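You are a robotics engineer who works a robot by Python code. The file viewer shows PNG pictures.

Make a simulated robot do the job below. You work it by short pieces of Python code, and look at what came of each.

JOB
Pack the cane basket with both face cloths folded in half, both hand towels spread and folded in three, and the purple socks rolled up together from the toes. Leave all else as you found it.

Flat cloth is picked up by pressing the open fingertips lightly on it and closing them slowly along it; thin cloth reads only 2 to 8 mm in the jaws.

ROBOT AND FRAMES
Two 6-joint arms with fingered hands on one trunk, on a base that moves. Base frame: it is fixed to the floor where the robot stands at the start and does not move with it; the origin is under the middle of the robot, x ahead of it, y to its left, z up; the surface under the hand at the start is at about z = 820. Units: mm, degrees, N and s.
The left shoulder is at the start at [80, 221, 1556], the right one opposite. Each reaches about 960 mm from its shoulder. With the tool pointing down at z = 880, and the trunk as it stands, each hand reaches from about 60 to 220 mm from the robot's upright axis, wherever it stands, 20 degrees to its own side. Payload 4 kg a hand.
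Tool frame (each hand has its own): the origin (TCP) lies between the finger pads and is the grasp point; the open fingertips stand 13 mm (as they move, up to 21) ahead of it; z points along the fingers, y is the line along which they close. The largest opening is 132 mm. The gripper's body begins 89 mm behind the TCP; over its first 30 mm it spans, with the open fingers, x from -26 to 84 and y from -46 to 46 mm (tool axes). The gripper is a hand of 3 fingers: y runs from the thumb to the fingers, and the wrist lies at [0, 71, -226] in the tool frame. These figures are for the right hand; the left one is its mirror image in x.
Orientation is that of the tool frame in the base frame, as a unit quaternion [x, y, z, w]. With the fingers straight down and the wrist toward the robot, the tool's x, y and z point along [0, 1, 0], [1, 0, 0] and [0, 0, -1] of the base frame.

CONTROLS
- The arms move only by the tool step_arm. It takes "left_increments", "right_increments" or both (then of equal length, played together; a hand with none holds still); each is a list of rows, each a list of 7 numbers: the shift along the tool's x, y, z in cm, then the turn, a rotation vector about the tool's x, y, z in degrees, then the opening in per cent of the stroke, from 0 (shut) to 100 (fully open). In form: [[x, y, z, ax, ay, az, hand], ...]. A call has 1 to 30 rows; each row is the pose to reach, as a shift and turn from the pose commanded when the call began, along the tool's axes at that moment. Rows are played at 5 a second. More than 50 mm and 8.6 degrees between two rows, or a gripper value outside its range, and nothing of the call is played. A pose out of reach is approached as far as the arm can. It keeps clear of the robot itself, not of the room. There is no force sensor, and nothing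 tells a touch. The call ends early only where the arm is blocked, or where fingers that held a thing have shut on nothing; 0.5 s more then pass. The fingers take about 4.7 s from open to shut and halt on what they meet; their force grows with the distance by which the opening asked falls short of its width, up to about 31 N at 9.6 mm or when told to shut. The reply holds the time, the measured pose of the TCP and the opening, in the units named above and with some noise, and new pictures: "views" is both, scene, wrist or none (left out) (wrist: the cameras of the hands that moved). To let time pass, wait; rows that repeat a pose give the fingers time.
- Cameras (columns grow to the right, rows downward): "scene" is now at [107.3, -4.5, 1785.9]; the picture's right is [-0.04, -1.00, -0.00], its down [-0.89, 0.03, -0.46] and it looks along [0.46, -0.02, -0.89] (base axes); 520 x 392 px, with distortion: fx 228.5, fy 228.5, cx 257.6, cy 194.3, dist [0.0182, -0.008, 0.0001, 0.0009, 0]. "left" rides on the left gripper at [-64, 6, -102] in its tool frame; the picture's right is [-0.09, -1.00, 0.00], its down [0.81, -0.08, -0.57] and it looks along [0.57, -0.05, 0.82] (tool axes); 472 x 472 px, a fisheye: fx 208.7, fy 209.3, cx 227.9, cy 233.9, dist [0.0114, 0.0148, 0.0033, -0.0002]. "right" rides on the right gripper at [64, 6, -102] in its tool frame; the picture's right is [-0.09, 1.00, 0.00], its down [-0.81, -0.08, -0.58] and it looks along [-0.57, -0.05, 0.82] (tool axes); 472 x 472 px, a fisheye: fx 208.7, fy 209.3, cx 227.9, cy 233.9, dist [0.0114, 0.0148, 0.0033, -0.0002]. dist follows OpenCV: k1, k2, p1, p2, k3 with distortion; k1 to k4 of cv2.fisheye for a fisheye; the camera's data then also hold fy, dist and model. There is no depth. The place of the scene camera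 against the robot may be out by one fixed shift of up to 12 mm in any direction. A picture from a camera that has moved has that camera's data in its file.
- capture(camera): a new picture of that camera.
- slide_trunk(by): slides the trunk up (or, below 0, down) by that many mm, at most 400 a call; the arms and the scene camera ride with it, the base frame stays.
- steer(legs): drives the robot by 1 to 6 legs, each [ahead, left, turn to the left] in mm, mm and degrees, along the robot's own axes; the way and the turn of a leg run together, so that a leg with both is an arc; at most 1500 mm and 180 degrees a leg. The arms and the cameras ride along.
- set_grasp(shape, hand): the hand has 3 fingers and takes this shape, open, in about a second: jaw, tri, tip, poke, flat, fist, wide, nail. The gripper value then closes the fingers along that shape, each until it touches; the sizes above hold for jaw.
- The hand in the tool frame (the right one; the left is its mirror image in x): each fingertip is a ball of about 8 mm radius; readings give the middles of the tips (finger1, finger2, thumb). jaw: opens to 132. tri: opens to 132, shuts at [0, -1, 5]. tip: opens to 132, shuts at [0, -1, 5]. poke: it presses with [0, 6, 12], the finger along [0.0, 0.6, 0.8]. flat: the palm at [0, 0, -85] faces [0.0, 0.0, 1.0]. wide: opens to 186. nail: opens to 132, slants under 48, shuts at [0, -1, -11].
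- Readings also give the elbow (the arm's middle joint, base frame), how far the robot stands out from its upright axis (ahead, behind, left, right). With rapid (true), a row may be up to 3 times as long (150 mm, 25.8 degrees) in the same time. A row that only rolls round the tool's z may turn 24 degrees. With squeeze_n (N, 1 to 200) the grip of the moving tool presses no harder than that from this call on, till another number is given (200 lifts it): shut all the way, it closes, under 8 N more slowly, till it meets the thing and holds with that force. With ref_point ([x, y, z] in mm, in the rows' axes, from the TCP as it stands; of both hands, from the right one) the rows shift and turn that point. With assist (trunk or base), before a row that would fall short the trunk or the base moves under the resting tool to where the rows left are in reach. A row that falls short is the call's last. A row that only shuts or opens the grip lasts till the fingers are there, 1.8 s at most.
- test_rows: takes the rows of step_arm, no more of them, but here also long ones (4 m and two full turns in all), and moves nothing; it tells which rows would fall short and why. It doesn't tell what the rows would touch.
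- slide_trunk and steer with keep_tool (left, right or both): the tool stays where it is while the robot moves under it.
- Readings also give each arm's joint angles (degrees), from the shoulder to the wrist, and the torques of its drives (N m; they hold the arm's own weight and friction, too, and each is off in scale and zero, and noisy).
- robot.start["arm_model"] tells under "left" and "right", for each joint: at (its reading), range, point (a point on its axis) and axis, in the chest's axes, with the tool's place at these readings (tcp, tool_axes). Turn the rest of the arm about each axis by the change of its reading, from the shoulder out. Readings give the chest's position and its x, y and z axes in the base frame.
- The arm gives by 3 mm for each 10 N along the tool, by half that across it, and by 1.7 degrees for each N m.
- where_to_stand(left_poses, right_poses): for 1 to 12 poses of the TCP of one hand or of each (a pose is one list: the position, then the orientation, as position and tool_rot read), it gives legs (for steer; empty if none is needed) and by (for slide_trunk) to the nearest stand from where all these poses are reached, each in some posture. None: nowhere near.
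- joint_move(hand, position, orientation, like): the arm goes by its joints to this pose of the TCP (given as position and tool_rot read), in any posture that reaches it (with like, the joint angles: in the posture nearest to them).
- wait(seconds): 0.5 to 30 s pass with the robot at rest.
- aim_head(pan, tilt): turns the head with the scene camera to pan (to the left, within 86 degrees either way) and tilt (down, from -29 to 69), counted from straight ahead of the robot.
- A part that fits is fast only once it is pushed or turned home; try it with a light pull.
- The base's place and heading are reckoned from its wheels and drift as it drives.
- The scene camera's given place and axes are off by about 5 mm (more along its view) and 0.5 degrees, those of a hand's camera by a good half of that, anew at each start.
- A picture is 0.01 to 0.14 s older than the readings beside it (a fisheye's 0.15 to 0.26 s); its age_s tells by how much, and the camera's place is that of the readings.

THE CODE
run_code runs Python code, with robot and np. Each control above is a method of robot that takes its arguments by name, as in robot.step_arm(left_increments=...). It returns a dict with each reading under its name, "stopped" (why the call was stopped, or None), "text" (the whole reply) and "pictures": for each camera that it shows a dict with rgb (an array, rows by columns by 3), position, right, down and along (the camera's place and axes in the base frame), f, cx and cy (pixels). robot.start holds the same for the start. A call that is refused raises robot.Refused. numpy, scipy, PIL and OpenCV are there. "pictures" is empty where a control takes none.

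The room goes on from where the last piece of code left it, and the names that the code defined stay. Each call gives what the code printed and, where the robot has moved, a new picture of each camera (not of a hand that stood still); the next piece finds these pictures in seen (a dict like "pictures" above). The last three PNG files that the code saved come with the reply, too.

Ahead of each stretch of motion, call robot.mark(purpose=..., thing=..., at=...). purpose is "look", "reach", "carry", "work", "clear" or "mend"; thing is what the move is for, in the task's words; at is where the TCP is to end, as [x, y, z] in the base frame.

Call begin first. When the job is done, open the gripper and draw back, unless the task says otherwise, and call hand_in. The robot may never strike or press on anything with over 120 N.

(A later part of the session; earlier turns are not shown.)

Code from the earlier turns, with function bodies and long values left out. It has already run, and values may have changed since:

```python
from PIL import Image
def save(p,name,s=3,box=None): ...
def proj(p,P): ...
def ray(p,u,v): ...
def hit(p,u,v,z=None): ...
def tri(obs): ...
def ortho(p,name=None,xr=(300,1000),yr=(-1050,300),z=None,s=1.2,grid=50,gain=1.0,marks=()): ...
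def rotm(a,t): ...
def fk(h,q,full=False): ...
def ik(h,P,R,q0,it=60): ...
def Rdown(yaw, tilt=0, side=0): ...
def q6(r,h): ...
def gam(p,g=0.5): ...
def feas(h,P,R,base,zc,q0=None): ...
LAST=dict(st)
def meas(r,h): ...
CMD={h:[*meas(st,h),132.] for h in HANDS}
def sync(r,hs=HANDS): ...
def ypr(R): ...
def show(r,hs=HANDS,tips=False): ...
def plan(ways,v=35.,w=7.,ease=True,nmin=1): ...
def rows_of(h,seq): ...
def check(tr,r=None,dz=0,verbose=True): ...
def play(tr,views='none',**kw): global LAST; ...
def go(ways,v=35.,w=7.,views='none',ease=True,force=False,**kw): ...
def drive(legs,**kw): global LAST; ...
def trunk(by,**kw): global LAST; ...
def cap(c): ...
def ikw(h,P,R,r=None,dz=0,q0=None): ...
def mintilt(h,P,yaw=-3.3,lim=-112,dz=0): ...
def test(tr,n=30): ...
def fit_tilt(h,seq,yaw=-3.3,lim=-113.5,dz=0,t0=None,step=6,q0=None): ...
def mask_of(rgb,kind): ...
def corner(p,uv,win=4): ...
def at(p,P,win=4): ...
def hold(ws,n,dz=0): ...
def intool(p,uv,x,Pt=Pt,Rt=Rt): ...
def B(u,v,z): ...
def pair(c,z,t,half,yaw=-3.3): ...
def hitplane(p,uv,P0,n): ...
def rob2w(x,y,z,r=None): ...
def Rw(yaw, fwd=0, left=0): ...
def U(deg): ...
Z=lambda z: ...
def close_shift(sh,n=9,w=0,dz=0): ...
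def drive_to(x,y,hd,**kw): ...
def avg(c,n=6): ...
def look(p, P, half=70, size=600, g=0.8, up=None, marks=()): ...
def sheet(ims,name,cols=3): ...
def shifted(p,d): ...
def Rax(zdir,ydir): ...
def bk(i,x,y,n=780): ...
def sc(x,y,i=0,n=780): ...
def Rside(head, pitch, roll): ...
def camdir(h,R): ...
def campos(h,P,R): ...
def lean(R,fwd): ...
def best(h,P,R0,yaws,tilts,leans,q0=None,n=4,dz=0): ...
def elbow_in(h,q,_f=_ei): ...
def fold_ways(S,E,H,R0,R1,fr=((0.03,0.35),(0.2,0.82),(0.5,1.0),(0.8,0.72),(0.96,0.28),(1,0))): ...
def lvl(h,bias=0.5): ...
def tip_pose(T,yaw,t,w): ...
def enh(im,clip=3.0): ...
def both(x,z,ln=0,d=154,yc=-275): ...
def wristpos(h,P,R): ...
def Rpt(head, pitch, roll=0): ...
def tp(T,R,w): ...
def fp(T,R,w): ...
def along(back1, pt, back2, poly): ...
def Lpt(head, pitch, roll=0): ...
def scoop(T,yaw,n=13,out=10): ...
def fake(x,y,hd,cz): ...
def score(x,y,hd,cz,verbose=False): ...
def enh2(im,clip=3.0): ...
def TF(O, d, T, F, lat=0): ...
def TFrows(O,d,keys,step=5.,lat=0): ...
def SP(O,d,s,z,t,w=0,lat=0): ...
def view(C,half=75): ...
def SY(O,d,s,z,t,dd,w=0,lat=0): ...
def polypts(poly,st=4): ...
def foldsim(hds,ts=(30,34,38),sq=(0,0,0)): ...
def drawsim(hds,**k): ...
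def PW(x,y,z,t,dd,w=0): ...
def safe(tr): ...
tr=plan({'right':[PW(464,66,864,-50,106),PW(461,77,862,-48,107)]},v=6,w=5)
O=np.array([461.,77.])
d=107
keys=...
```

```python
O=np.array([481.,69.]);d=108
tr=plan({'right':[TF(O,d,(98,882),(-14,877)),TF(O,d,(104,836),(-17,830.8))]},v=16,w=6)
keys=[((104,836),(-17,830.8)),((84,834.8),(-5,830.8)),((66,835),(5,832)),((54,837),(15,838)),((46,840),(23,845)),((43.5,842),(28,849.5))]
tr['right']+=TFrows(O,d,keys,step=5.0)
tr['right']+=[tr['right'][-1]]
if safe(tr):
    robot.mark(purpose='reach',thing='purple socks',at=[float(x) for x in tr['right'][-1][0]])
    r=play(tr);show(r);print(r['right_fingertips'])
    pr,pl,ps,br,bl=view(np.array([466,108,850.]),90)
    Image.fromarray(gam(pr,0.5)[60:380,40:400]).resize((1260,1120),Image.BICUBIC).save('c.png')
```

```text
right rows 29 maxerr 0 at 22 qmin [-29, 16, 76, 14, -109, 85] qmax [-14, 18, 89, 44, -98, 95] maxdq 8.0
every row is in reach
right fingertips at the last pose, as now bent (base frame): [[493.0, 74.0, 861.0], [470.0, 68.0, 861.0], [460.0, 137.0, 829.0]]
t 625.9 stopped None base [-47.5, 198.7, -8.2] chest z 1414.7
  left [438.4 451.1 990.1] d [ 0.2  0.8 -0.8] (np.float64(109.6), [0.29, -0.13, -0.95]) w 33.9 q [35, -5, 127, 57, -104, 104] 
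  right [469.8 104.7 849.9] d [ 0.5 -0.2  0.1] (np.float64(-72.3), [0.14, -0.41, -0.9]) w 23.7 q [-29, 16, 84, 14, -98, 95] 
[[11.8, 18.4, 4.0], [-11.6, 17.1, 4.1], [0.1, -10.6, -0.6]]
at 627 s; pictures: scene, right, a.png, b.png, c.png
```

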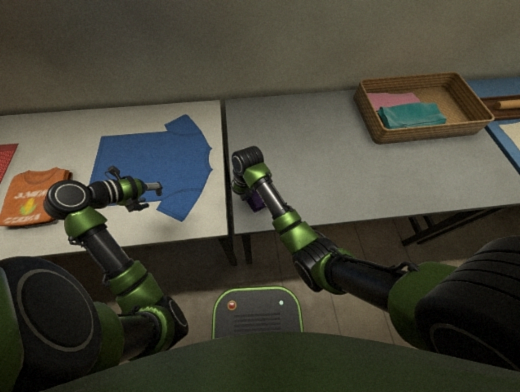

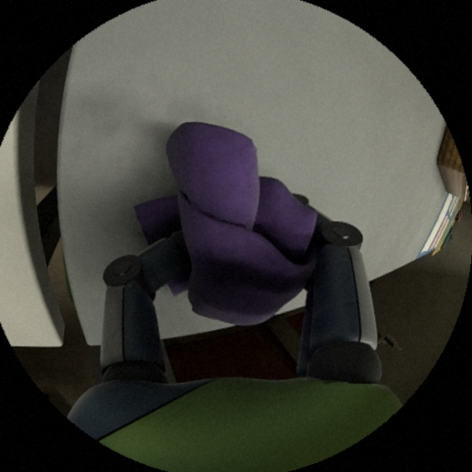

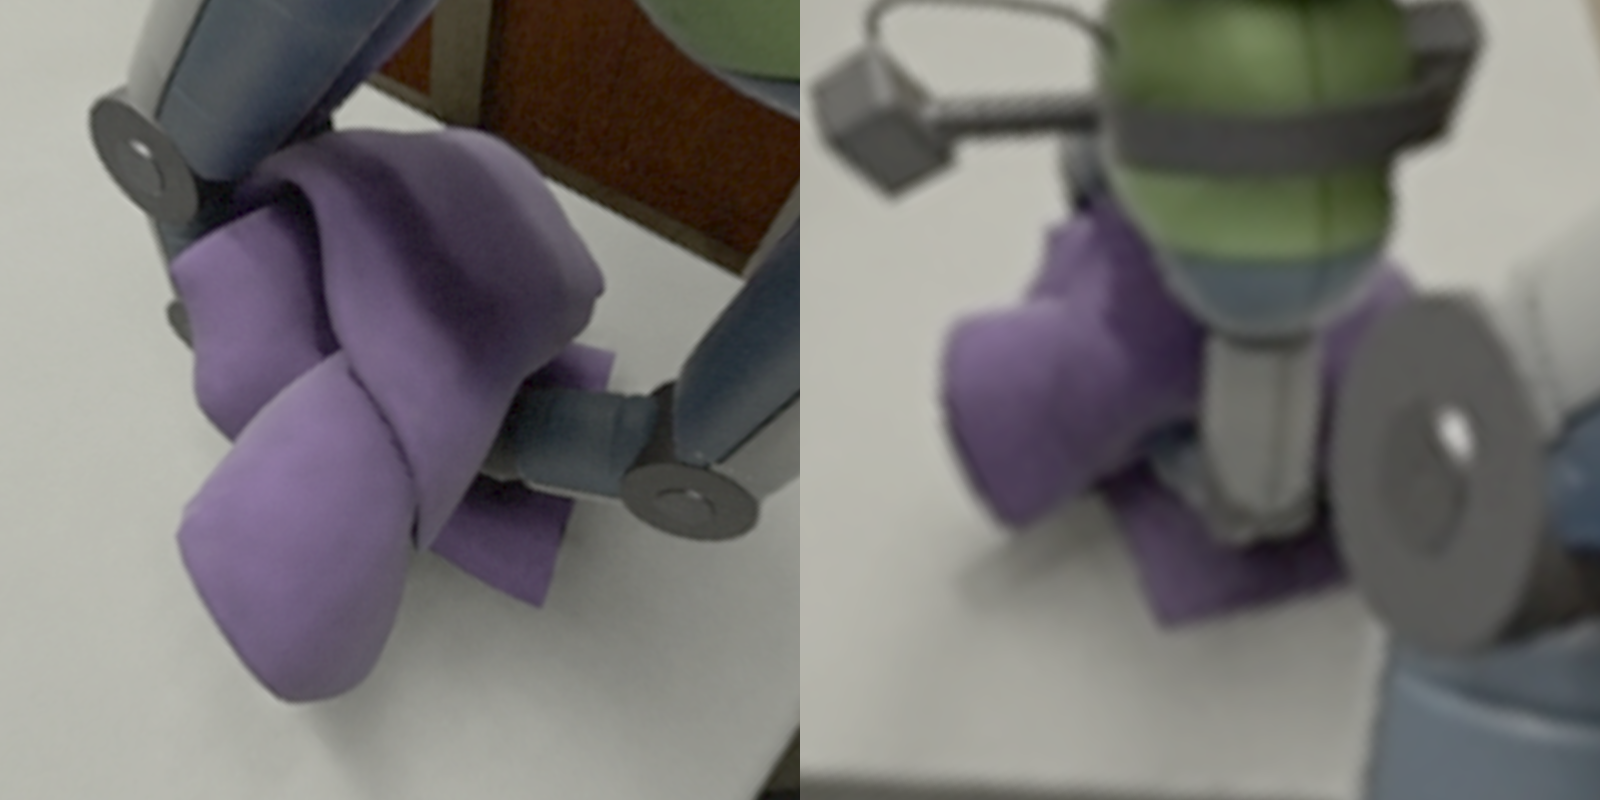

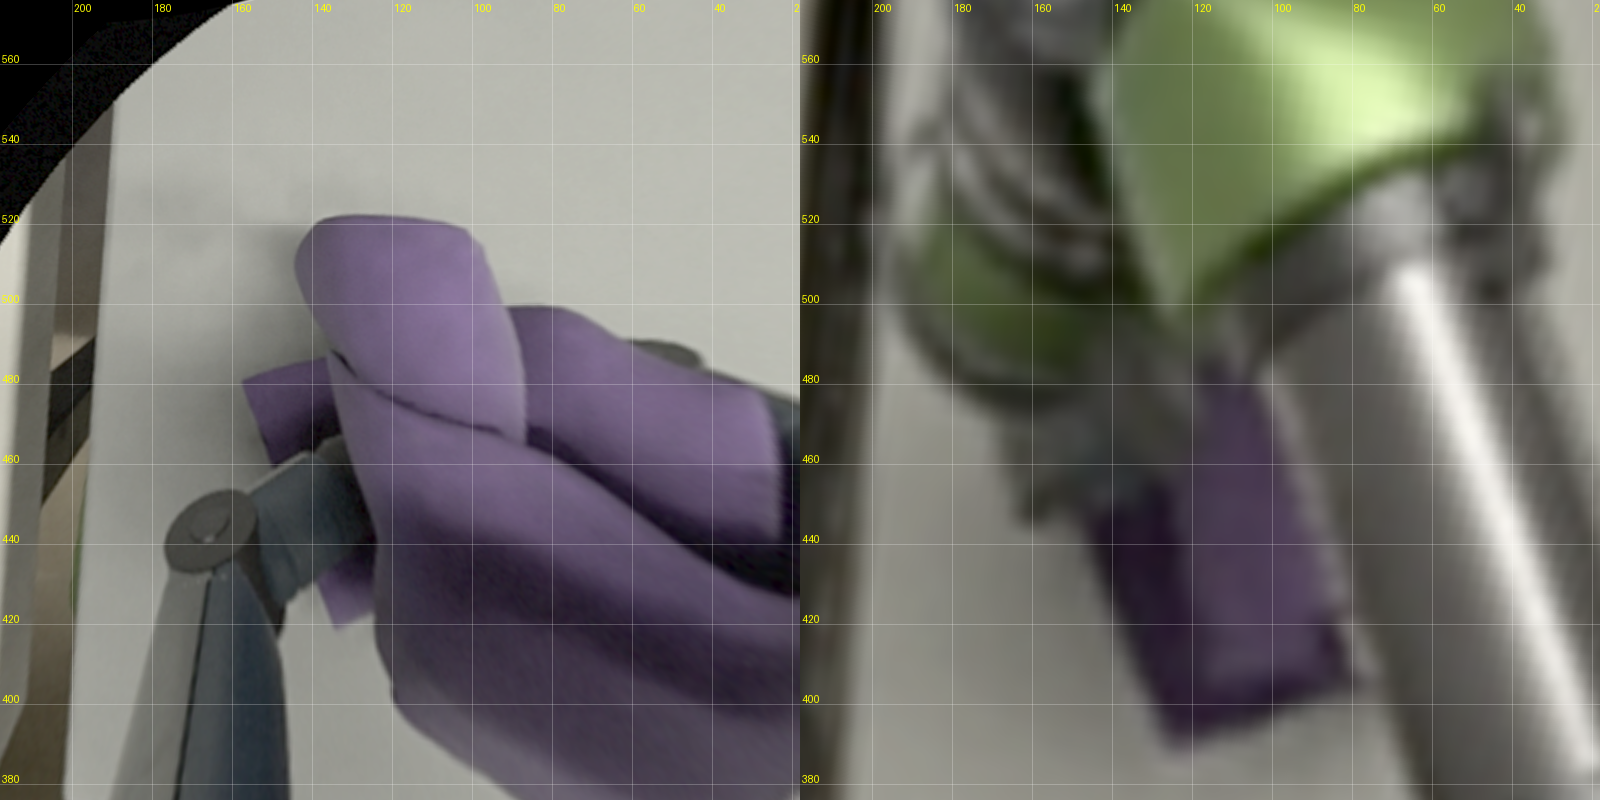

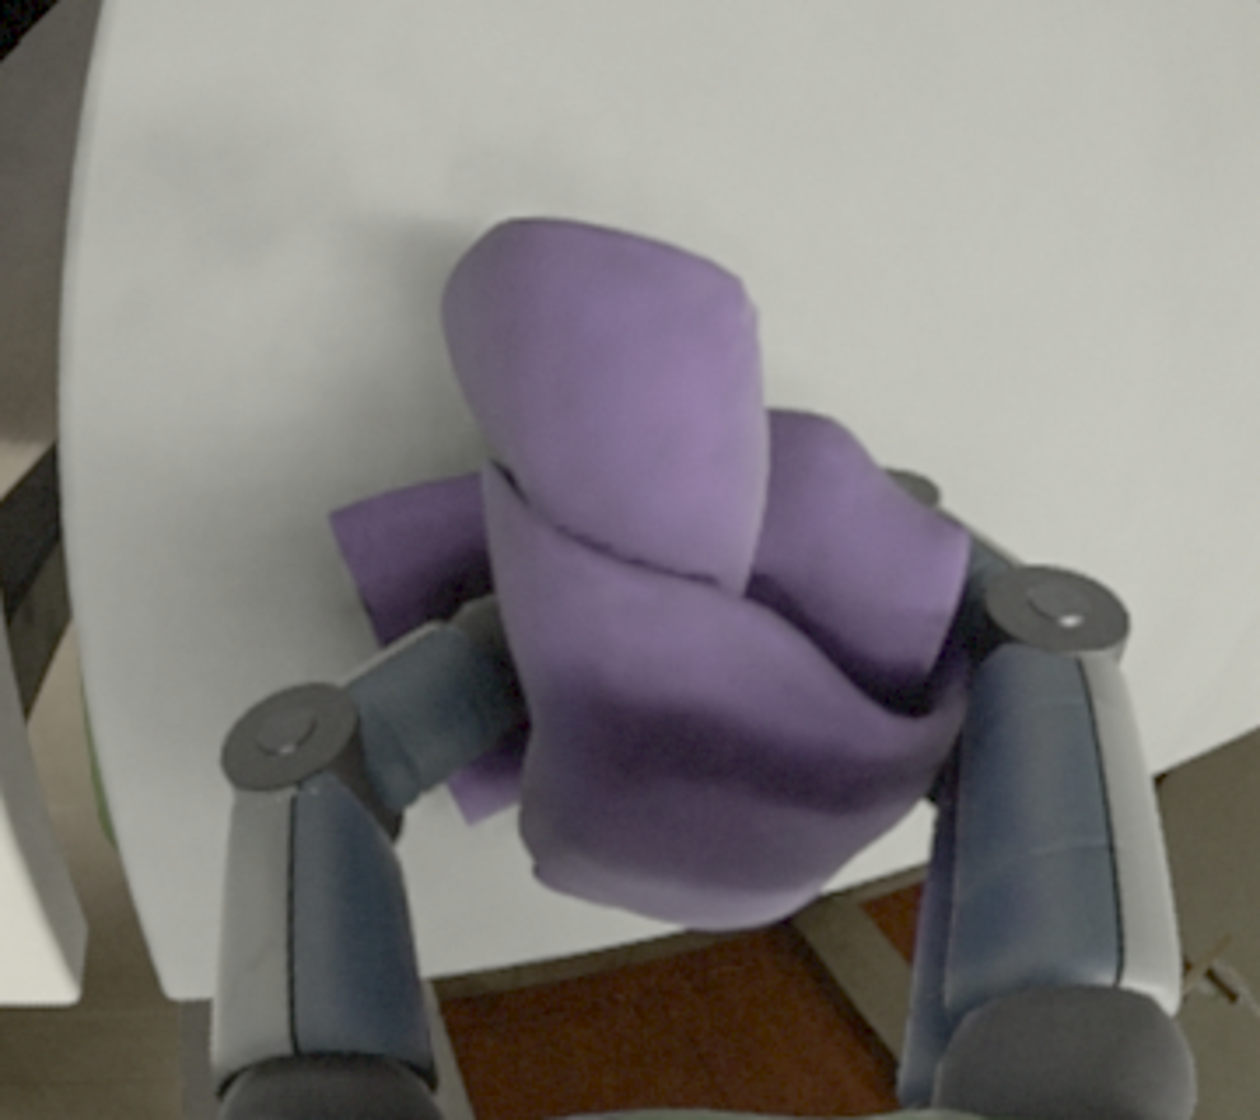

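```python
def basepose():
    return np.array(LAST['robot x, y, heading'][:2]),np.degrees(np.arctan2(LAST['chest axes'][0][1],LAST['chest axes'][0][0]))
def pre(P,R,bxy,bh):
    # pose now that will be (P,R) once the base stands at bxy,bh
    b0,h0=basepose();M=rotm([0,0,1],np.radians(h0-bh));return np.r_[b0,0]+M@(np.array(P,float)-np.r_[bxy,0]),M@R
for bxy,bh in (((150,-500),-6),((150,-440),-6),((120,-480),-6),((165,-520),-4)):
    print(bxy,bh)
    for P,t,dd in (((840,-868,1000),-10,6),((860,-868,900),-5,6),((845,-868,853),-15,6),((860,-868,850),30,6),((850,-868,960),10,6)):
        p,R=pre(P,Rdown(dd-180,t),bxy,bh);q,e=ikw('right',p,R,q0=np.array([10,30,70,0,-80,160.]));print('   ',P,t,np.round(p),q.round(),round(e,1))
```

```text
(150, -500) -6
    (840, -868, 1000) -10 [ 628. -195. 1000.] [  7.  43.  65.  10. -79. 161.] 0.0
    (860, -868, 900) -5 [ 648. -196.  900.] [  8.  41.  50.  13. -59. 157.] 0.0
    (845, -868, 853) -15 [ 633. -195.  853.] [  7.  57.  13.  11. -46. 156.] 0.2
    (860, -868, 850) 30 [ 648. -196.  850.] [ 12.  21.  64.  55. -28. 119.] 0.0
    (850, -868, 960) 10 [ 638. -196.  960.] [ 10.  29.  77.  19. -60. 156.] 0.0
(150, -440) -6
    (840, -868, 1000) -10 [ 626. -255. 1000.] [ 13.  46.  59.  12. -78. 156.] 0.0
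    (860, -868, 900) -5 [ 646. -256.  900.] [ 13.  46.  42.  17. -57. 150.] 0.0
    (845, -868, 853) -15 [ 631. -255.  853.] [ 12.  49.  30.  11. -56. 152.] 14.2
    (860, -868, 850) 30 [ 646. -256.  850.] [ 18.  25.  58.  64. -32. 109.] 0.1
    (850, -868, 960) 10 [ 636. -255.  960.] [ 16.  33.  72.  24. -60. 149.] 0.0
(120, -480) -6
    (840, -868, 1000) -10 [ 657. -216. 1000.] [  8.  50.  52.  11. -74. 159.] 0.0
    (860, -868, 900) -5 [ 677. -217.  900.] [  9.  52.  30.  15. -50. 153.] 0.0
    (845, -868, 853) -15 [ 662. -216.  853.] [  8.  50.  30.   9. -55. 157.] 29.0
    (860, -868, 850) 30 [ 677. -217.  850.] [ 13.  28.  53.  63. -27. 111.] 0.1
    (850, -868, 960) 10 [ 667. -217.  960.] [ 11.  35.  67.  21. -57. 153.] 0.0
(165, -520) -4
    (840, -868, 1000) -10 [ 600. -197. 1000.] [  8.  38.  74.   9. -83. 163.] 0.0
    (860, -868, 900) -5 [ 620. -199.  900.] [  8.  35.  61.  12. -63. 159.] 0.3
    (845, -868, 853) -15 [ 605. -198.  853.] [  7.  42.  41.   9. -60. 160.] 0.0
    (860, -868, 850) 30 [ 620. -199.  850.] [ 13.  16.  72.  51. -28. 125.] 0.0
    (850, -868, 960) 10 [ 610. -198.  960.] [ 11.  25.  84.  18. -62. 158.] 0.0
at 627 s; pictures: none, as the robot has not moved
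```

```python
BX,BH=(168,-525),-4
p,R=pre((832,-868,1000),Rdown(6-180,-8),BX,BH)
tr=plan({'right':[PW(476,90,903,-21,101),PW(535,-45,975,-14,57),(p,R,0)]},v=[18,30,30],w=6.5)
if safe(tr):
    robot.mark(purpose='carry',thing='purple socks',at=[845,-868,855])
    r=play(tr);show(r);print(r['right_fingertips'])
    if r['right_width']>15:
        r=drive_to(BX[0],BX[1],BH);CMD['right'][2]=0.;show(r)
        pr=avg('right',8);ps=avg('scene',8)
        Image.fromarray(gam(pr,0.55)).resize((944,944),Image.BICUBIC).save('a.png')
        psf=shifted(ps,[-7,-5,0])
        ortho(dict(psf,rgb=gam(psf,0.7)),'b.png',xr=(560,1020),yr=(-1020,-420),z=828,s=2.2,grid=50)
        ortho(dict(pr,rgb=gam(pr,0.6)),'c.png',xr=(560,1020),yr=(-1020,-620),z=828,s=2.5,grid=20)
```

```text
right rows 20 maxerr 0 at 19 qmin [-28, 17, 79, 10, -105, 96] qmax [8, 35, 92, 23, -83, 163] maxdq 5.0
every row is in reach
right fingertips at the last pose, as now bent (base frame): [[572.0, -204.0, 998.0], [572.0, -180.0, 998.0], [601.0, -191.0, 99
t 632.3 stopped None base [-47.5, 198.7, -8.2] chest z 1414.7
  left [438.2 450.3 990.4] d [ 0.   0.  -0.5] (np.float64(109.6), [0.29, -0.13, -0.95]) w 33.9 q [35, -5, 127, 57, -104, 104] 
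  right [ 589.4 -191.5  999.9] d [-0.4  0.2 -0.1] (np.float64(-178.3), [-0.13, 0.0, -0.99]) w 21.8 q [8, 34, 81, 10, -84, 164] 
[[12.2, 16.4, 3.7], [-12.6, 14.9, 4.0], [0.4, -10.1, -1.6]]
t 655.9 stopped None base [183.1, -527.7, -3.6] chest z 1414.7
  left [ 642.5 -232.1  990.5] d [0. 0. 0.] (np.float64(114.3), [0.3, -0.11, -0.95]) w 33.9 q [35, -5, 127, 57, -104, 104] 
  right [ 845.7 -859.4  999.8] d [0. 0. 0.] (np.float64(-173.4), [-0.14, -0.01, -0.99]) w 21.8 q [8, 34, 81, 10, -84, 164]
at 658 s; pictures: scene, right, left, a.png, b.png, c.png
```

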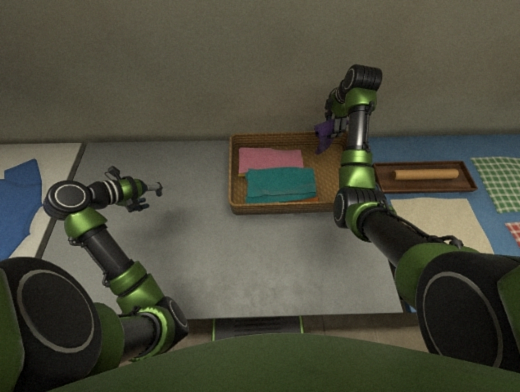

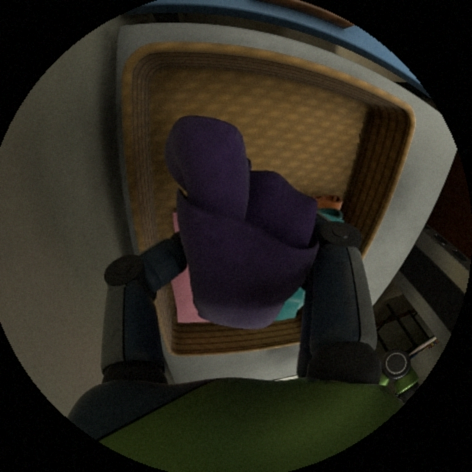

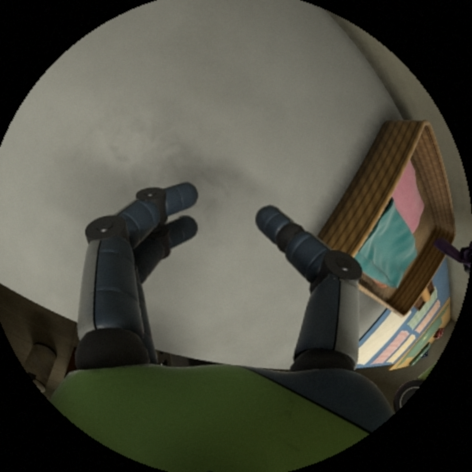

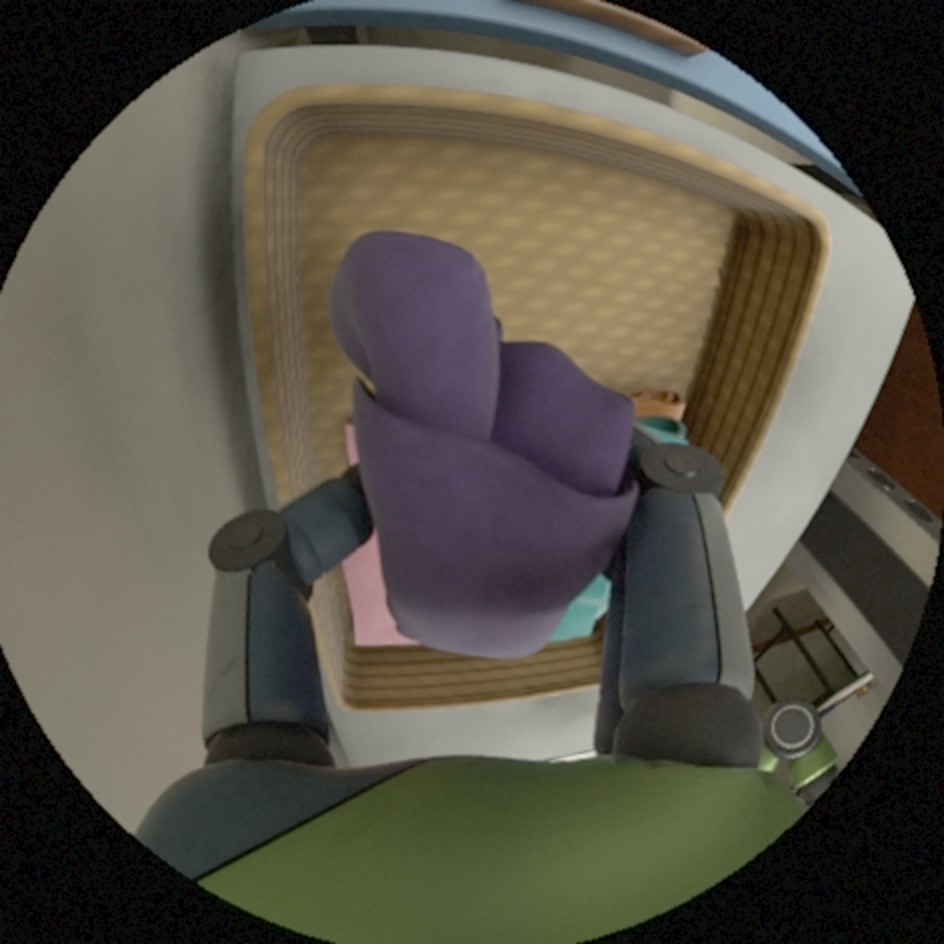

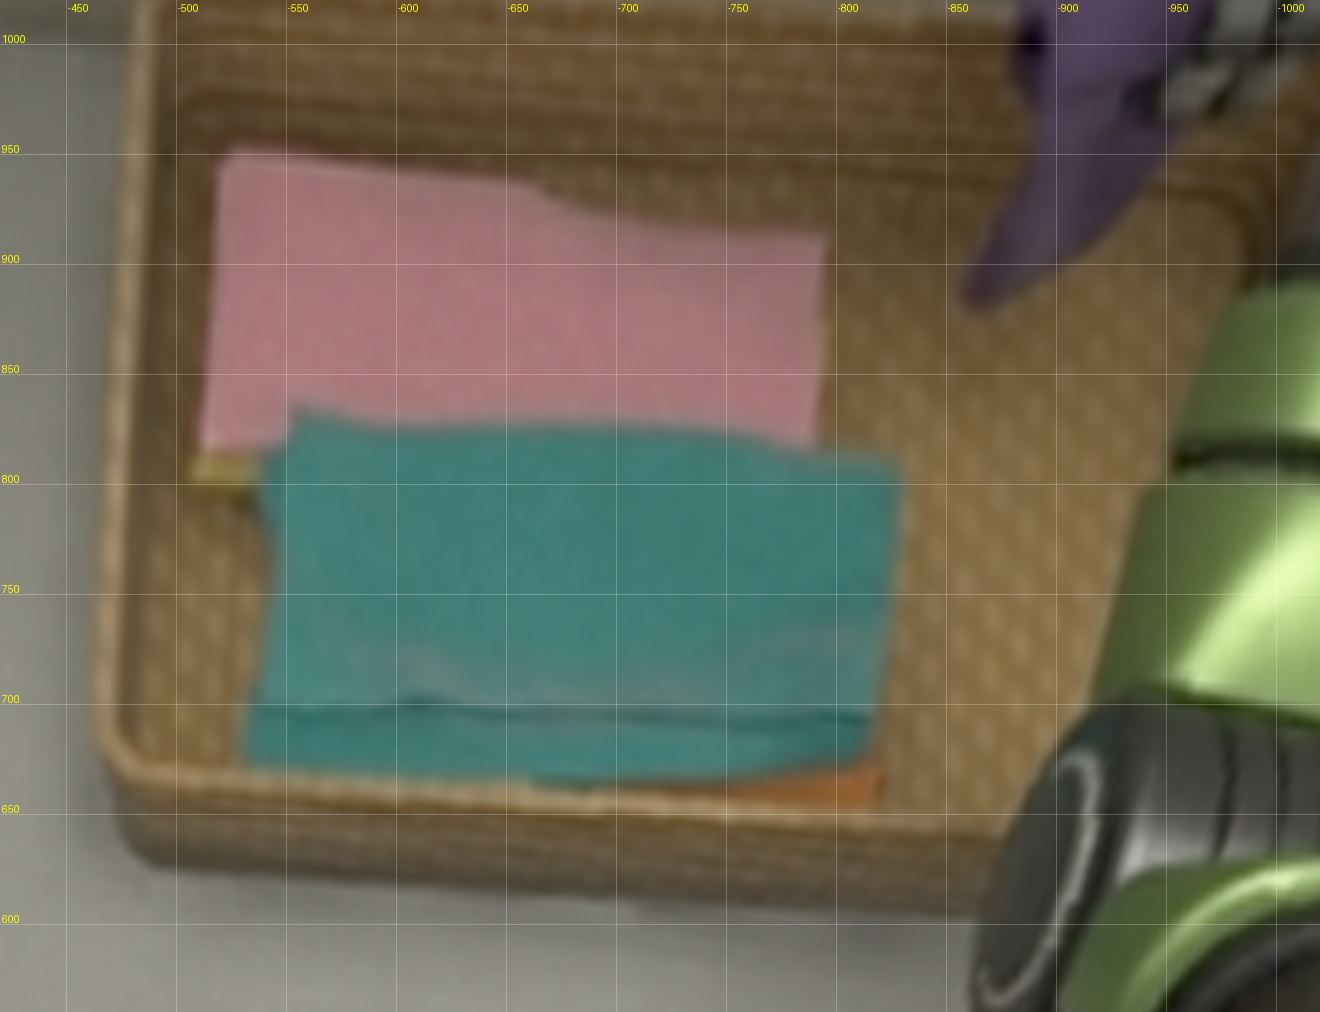

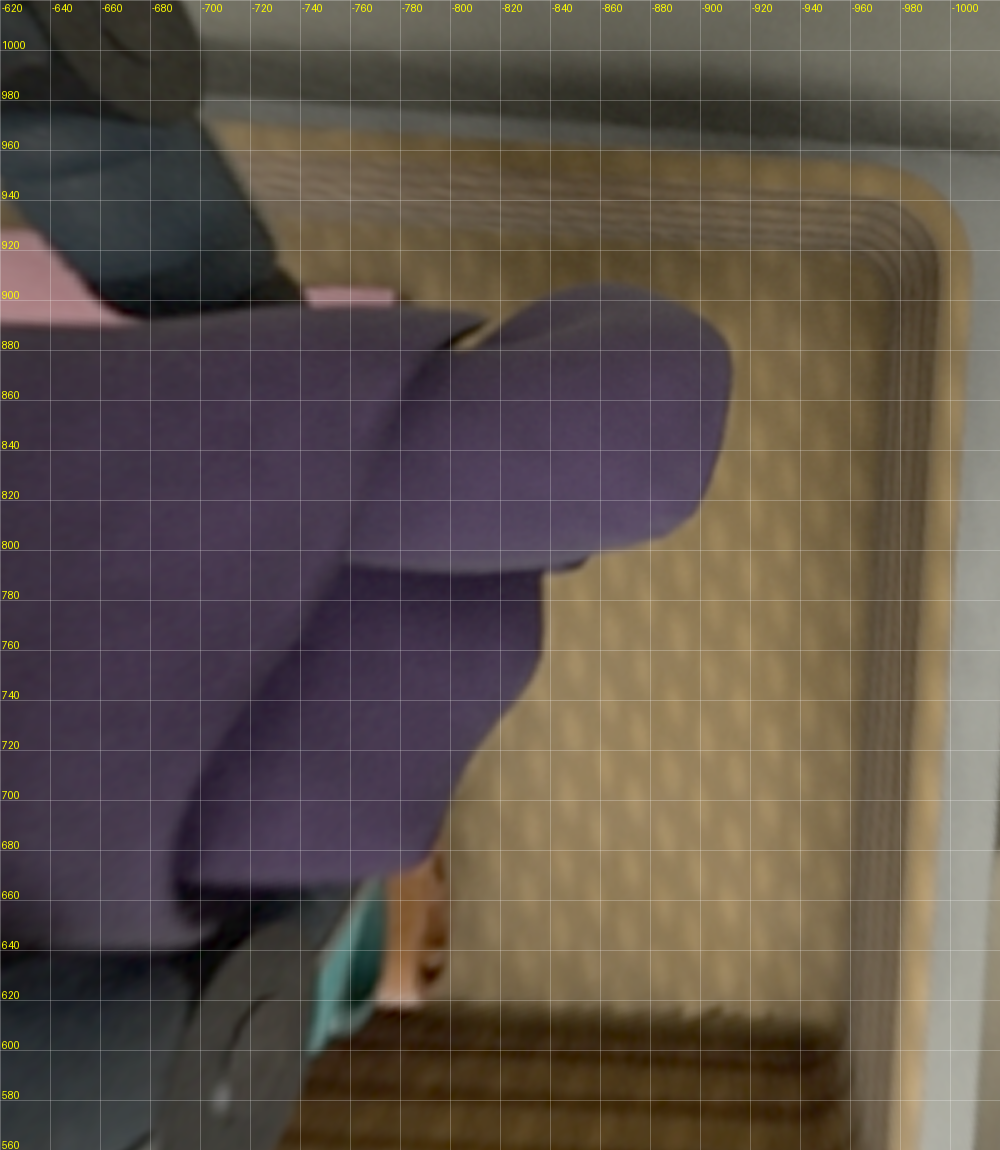

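```python
pl=avg('left',10);print(pr['position'],pl['position'],ps['position'])
a,bl=look(pl,[845,-860,965],half=110,g=0.5,size=800);b,bs=look(psf,[845,-860,975],half=110,g=0.45,size=800);sheet([a,b],'a.png',2)
for nm,uv in dict(far1=(300,200),far2=(305,420),right1=(420,135),right2=(620,172),rim_far1=(268,200),rim_far2=(278,420),rim_right=(450,110)).items():
    print(nm,np.round(hit(pr,uv[0]/2-0.25,uv[1]/2-0.25,z=905 if 'rim' in nm else 827)))
```

```text
[ 861.7 -922.5 1101.3] [ 666.2 -186.4 1099.3] [ 287.4 -534.8 1644.8]
far1 [ 920. -936.  827.]
far2 [ 934. -783.  827.]
right1 [ 847. -973.  827.]
right2 [ 715. -962.  827.]
rim_far1 [ 918. -934.  905.]
rim_far2 [ 928. -824.  905.]
rim_right [ 839. -971.  905.]
at 663 s; pictures: a.png
```

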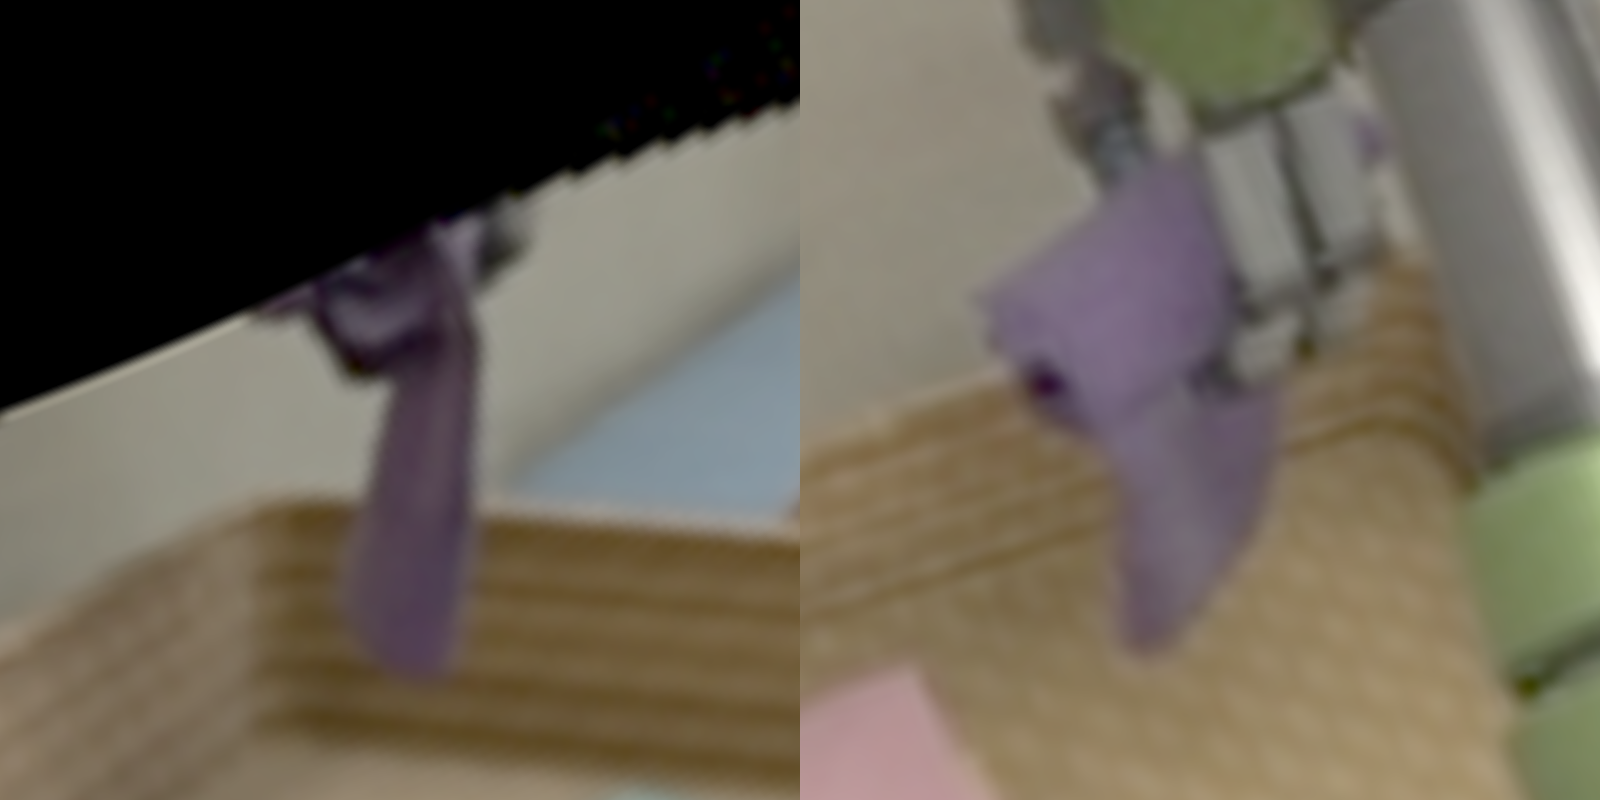

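```python
ways=[PW(890,-878,946,-4,5),PW(880,-880,922,-4,4),PW(848,-880,893,-8,4),PW(820,-880,868,-14,4),PW(822,-880,857,-18,4),PW(834,-880,854,-19,4)]
tr=plan({'right':ways},v=[22,13,12,11,8,7],w=6)
if safe(tr):
    robot.mark(purpose='carry',thing='purple socks',at=[834,-880,854])
    r=play(tr);show(r);print(r['right_fingertips'])
    pr=avg('right',8);ps=avg('scene',8);psf=shifted(ps,[-7,-5,0])
    a,br=look(pr,[850,-880,852],half=100,g=0.5,size=800);b,bs=look(psf,[850,-880,852],half=130,g=0.5,size=800);sheet([a,b],'a.png',2)
    ortho(dict(pr,rgb=gam(pr,0.55)),'b.png',xr=(740,960),yr=(-990,-770),z=830,s=4,grid=20)
```

```text
right rows 17 maxerr 0 at 12 qmin [8, 31, 47, 6, -81, 161] qmax [10, 40, 76, 11, -65, 163] maxdq 6.0
every row is in reach
right fingertips at the last pose, as now bent (base frame): [[819.0, -893.0, 855.0], [818.0, -869.0, 855.0], [844.0, -879.0, 85
t 668.4 stopped None base [183.1, -527.6, -3.6] chest z 1414.7
  left [ 642.8 -232.1  990.4] d [ 0.3  0.  -0.1] (np.float64(114.3), [0.3, -0.11, -0.95]) w 33.9 q [35, -5, 127, 57, -104, 104] 
  right [ 834.  -879.9  853.8] d [ 0.   0.1 -0.2] (np.float64(-175.8), [-0.32, -0.02, -0.95]) w 21.8 q [9, 38, 50, 6, -67, 162] 
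[[12.2, 16.4, 3.7], [-12.1, 15.9, 3.9], [0.4, -10.1, -1.6]]
at 669 s; pictures: scene, right, a.png, b.png
```

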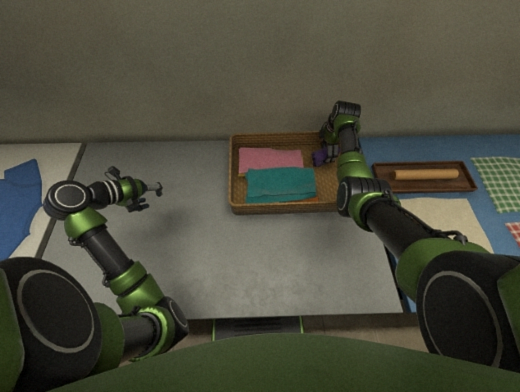

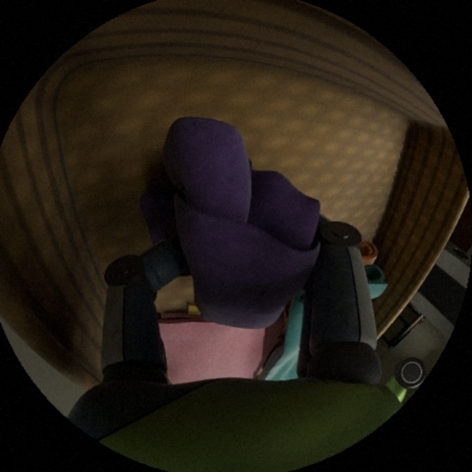

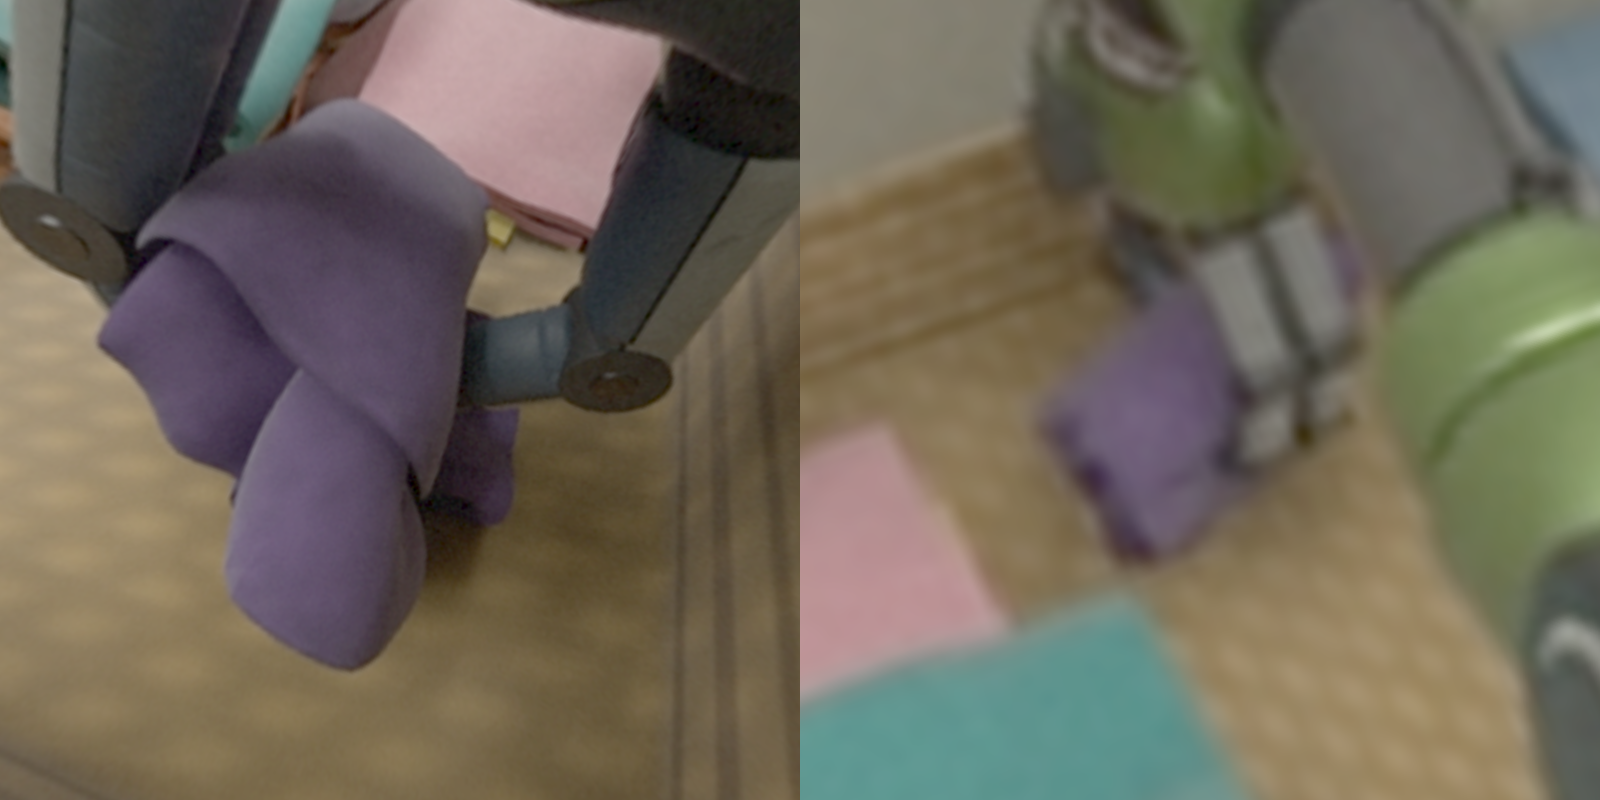

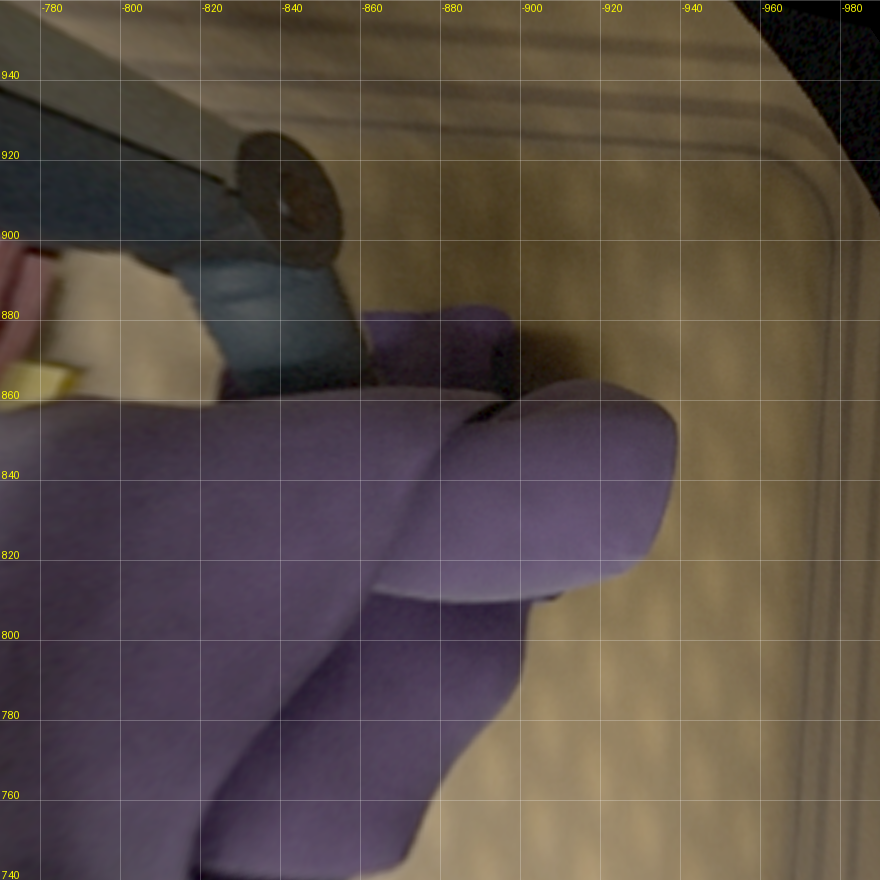

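```python
O=np.array([834.,-880.]);d=4
keys=[((6.8,846.9),(-9.7,852.6)),((22,843),(-15,851)),((40,841),(-17,849)),((51,844),(-17,849)),((53,864),(-16,849)),((50,890),(-12,849))]
tr={'right':TFrows(O,d,keys,step=6)}
def knuckle(P,R,w): return P+R@np.array([0,-(41+w*0.245),-33-w*0.08])
print([int(knuckle(*x)[0]+12) for x in tr['right']])
if safe(tr):
    robot.mark(purpose='carry',thing='purple socks',at=[float(x) for x in tr['right'][-1][0]])
    r=play(tr);show(r);print(r['right_fingertips'])
    pr=avg('right',8);ps=avg('scene',8);psf=shifted(ps,[-7,-5,0])
    a,br=look(pr,[865,-880,850],half=100,g=0.5,size=800);b,bs=look(psf,[860,-880,852],half=130,g=0.5,size=800);sheet([a,b],'a.png',2)
    ortho(dict(pr,rgb=gam(pr,0.55)),'b.png',xr=(740,960),yr=(-990,-770),z=845,s=4,grid=20)
```

```text
[897, 899, 902, 905, 907, 910, 913, 916, 919, 916, 913, 911, 908, 904, 900, 895, 891, 887]
right rows 18 maxerr 0 at 1 qmin [9, 10, 52, 8, -65, 127] qmax [15, 36, 82, 50, -29, 162] maxdq 8.0
every row is in reach
right fingertips at the last pose, as now bent (base frame): [[840.0, -892.0, 861.0], [839.0, -868.0, 861.0], [858.0, -878.0, 88
t 673.1 stopped None base [183.1, -527.6, -3.6] chest z 1414.7
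  left [ 642.8 -232.1  990.3] d [ 0.3  0.  -0.2] (np.float64(114.3), [0.3, -0.11, -0.95]) w 33.9 q [35, -5, 127, 57, -104, 104] 
  right [ 850.9 -878.9  873.2] d [ 0.4 -0.1 -0.1] (np.float64(-176.2), [0.55, 0.04, -0.83]) w 56.6 q [15, 9, 83, 50, -29, 127] 
[[12.0, 35.9, 5.3], [-12.5, 36.1, 5.1], [0.0, -37.0, 4.0]]
at 674 s; pictures: scene, right, a.png, b.png
```

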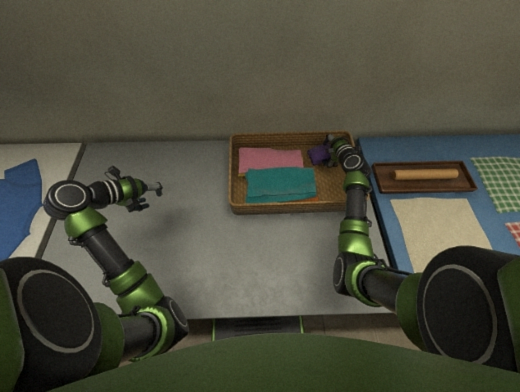

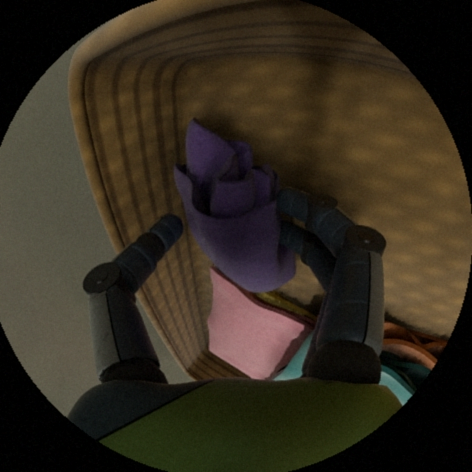

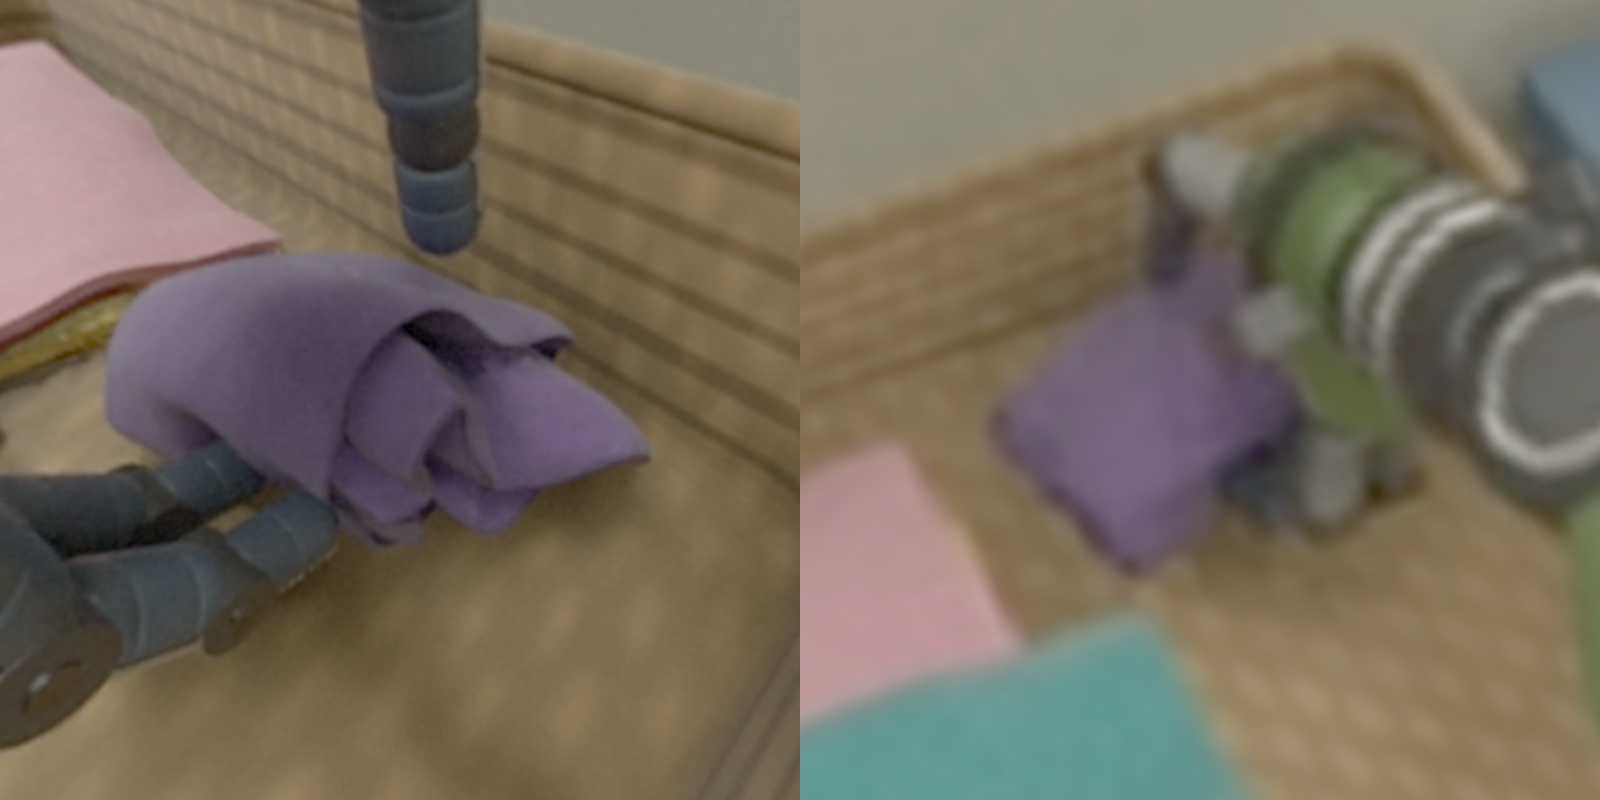

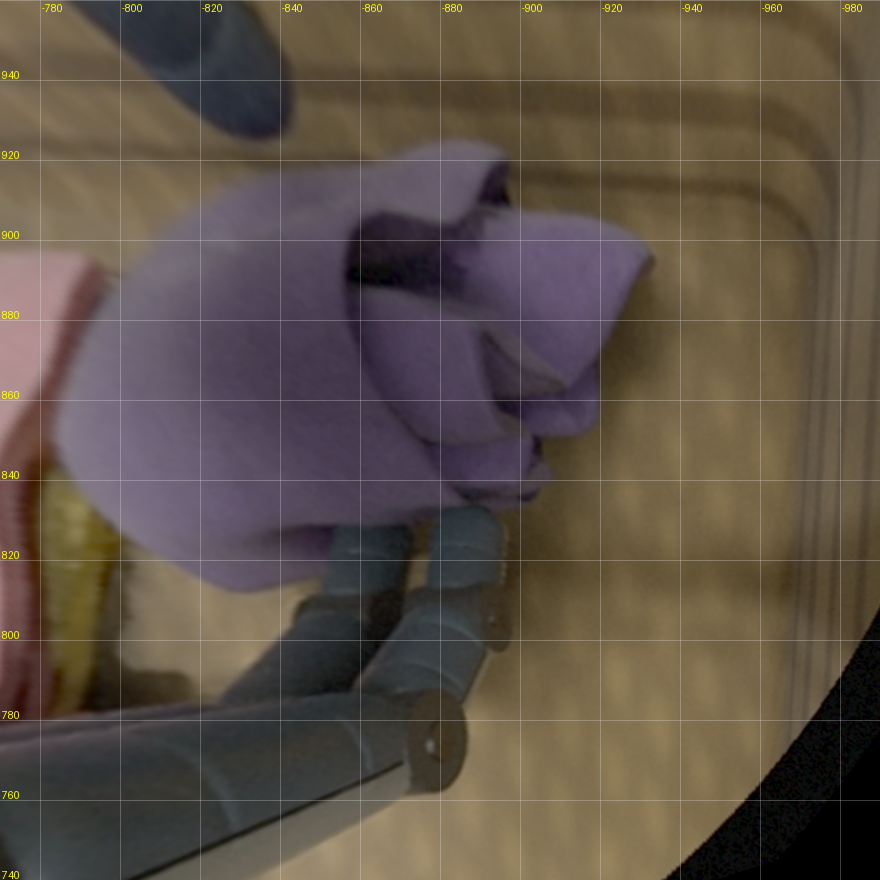

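```python
tr=plan({'right':[TF(O,d,(62,896),(4,849),9),TF(O,d,(73,898),(21,852),13)]},v=5,w=4)
if safe(tr):
    robot.mark(purpose='work',thing='purple socks',at=[float(x) for x in tr['right'][-1][0]])
    r=play(tr);show(r);print(r['right_fingertips'])
    pr=avg('right',8);ps=avg('scene',8);psf=shifted(ps,[-7,-5,0])
    a,br=look(pr,[882,-870,850],half=90,g=0.5,size=800);b,bs=look(psf,[875,-870,852],half=130,g=0.5,size=800);sheet([a,b],'a.png',2)
    ortho(dict(pr,rgb=gam(pr,0.55)),'b.png',xr=(740,960),yr=(-990,-770),z=845,s=4,grid=20)
```

```text
right rows 8 maxerr 0 at 4 qmin [13, 9, 77, 52, -28, 105] qmax [15, 11, 81, 73, -21, 125] maxdq 5.0
every row is in reach
right fingertips at the last pose, as now bent (base frame): [[855.0, -878.0, 851.0], [853.0, -854.0, 851.0], [908.0, -862.0, 90
t 675.9 stopped None base [183.1, -527.6, -3.6] chest z 1414.7
  left [ 642.7 -232.1  990.4] d [ 0.2  0.  -0.1] (np.float64(114.3), [0.3, -0.11, -0.95]) w 33.9 q [35, -5, 127, 57, -104, 104] 
  right [ 877.3 -864.   877.7] d [ 0.3 -0.  -0.7] (np.float64(-175.9), [0.66, 0.04, -0.75]) w 51.4 q [13, 10, 78, 72, -21, 106] 
[[12.0, 32.5, 5.4], [-12.0, 33.7, 4.5], [-0.2, -35.4, 3.3]]
at 676 s; pictures: scene, right, a.png, b.png
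```

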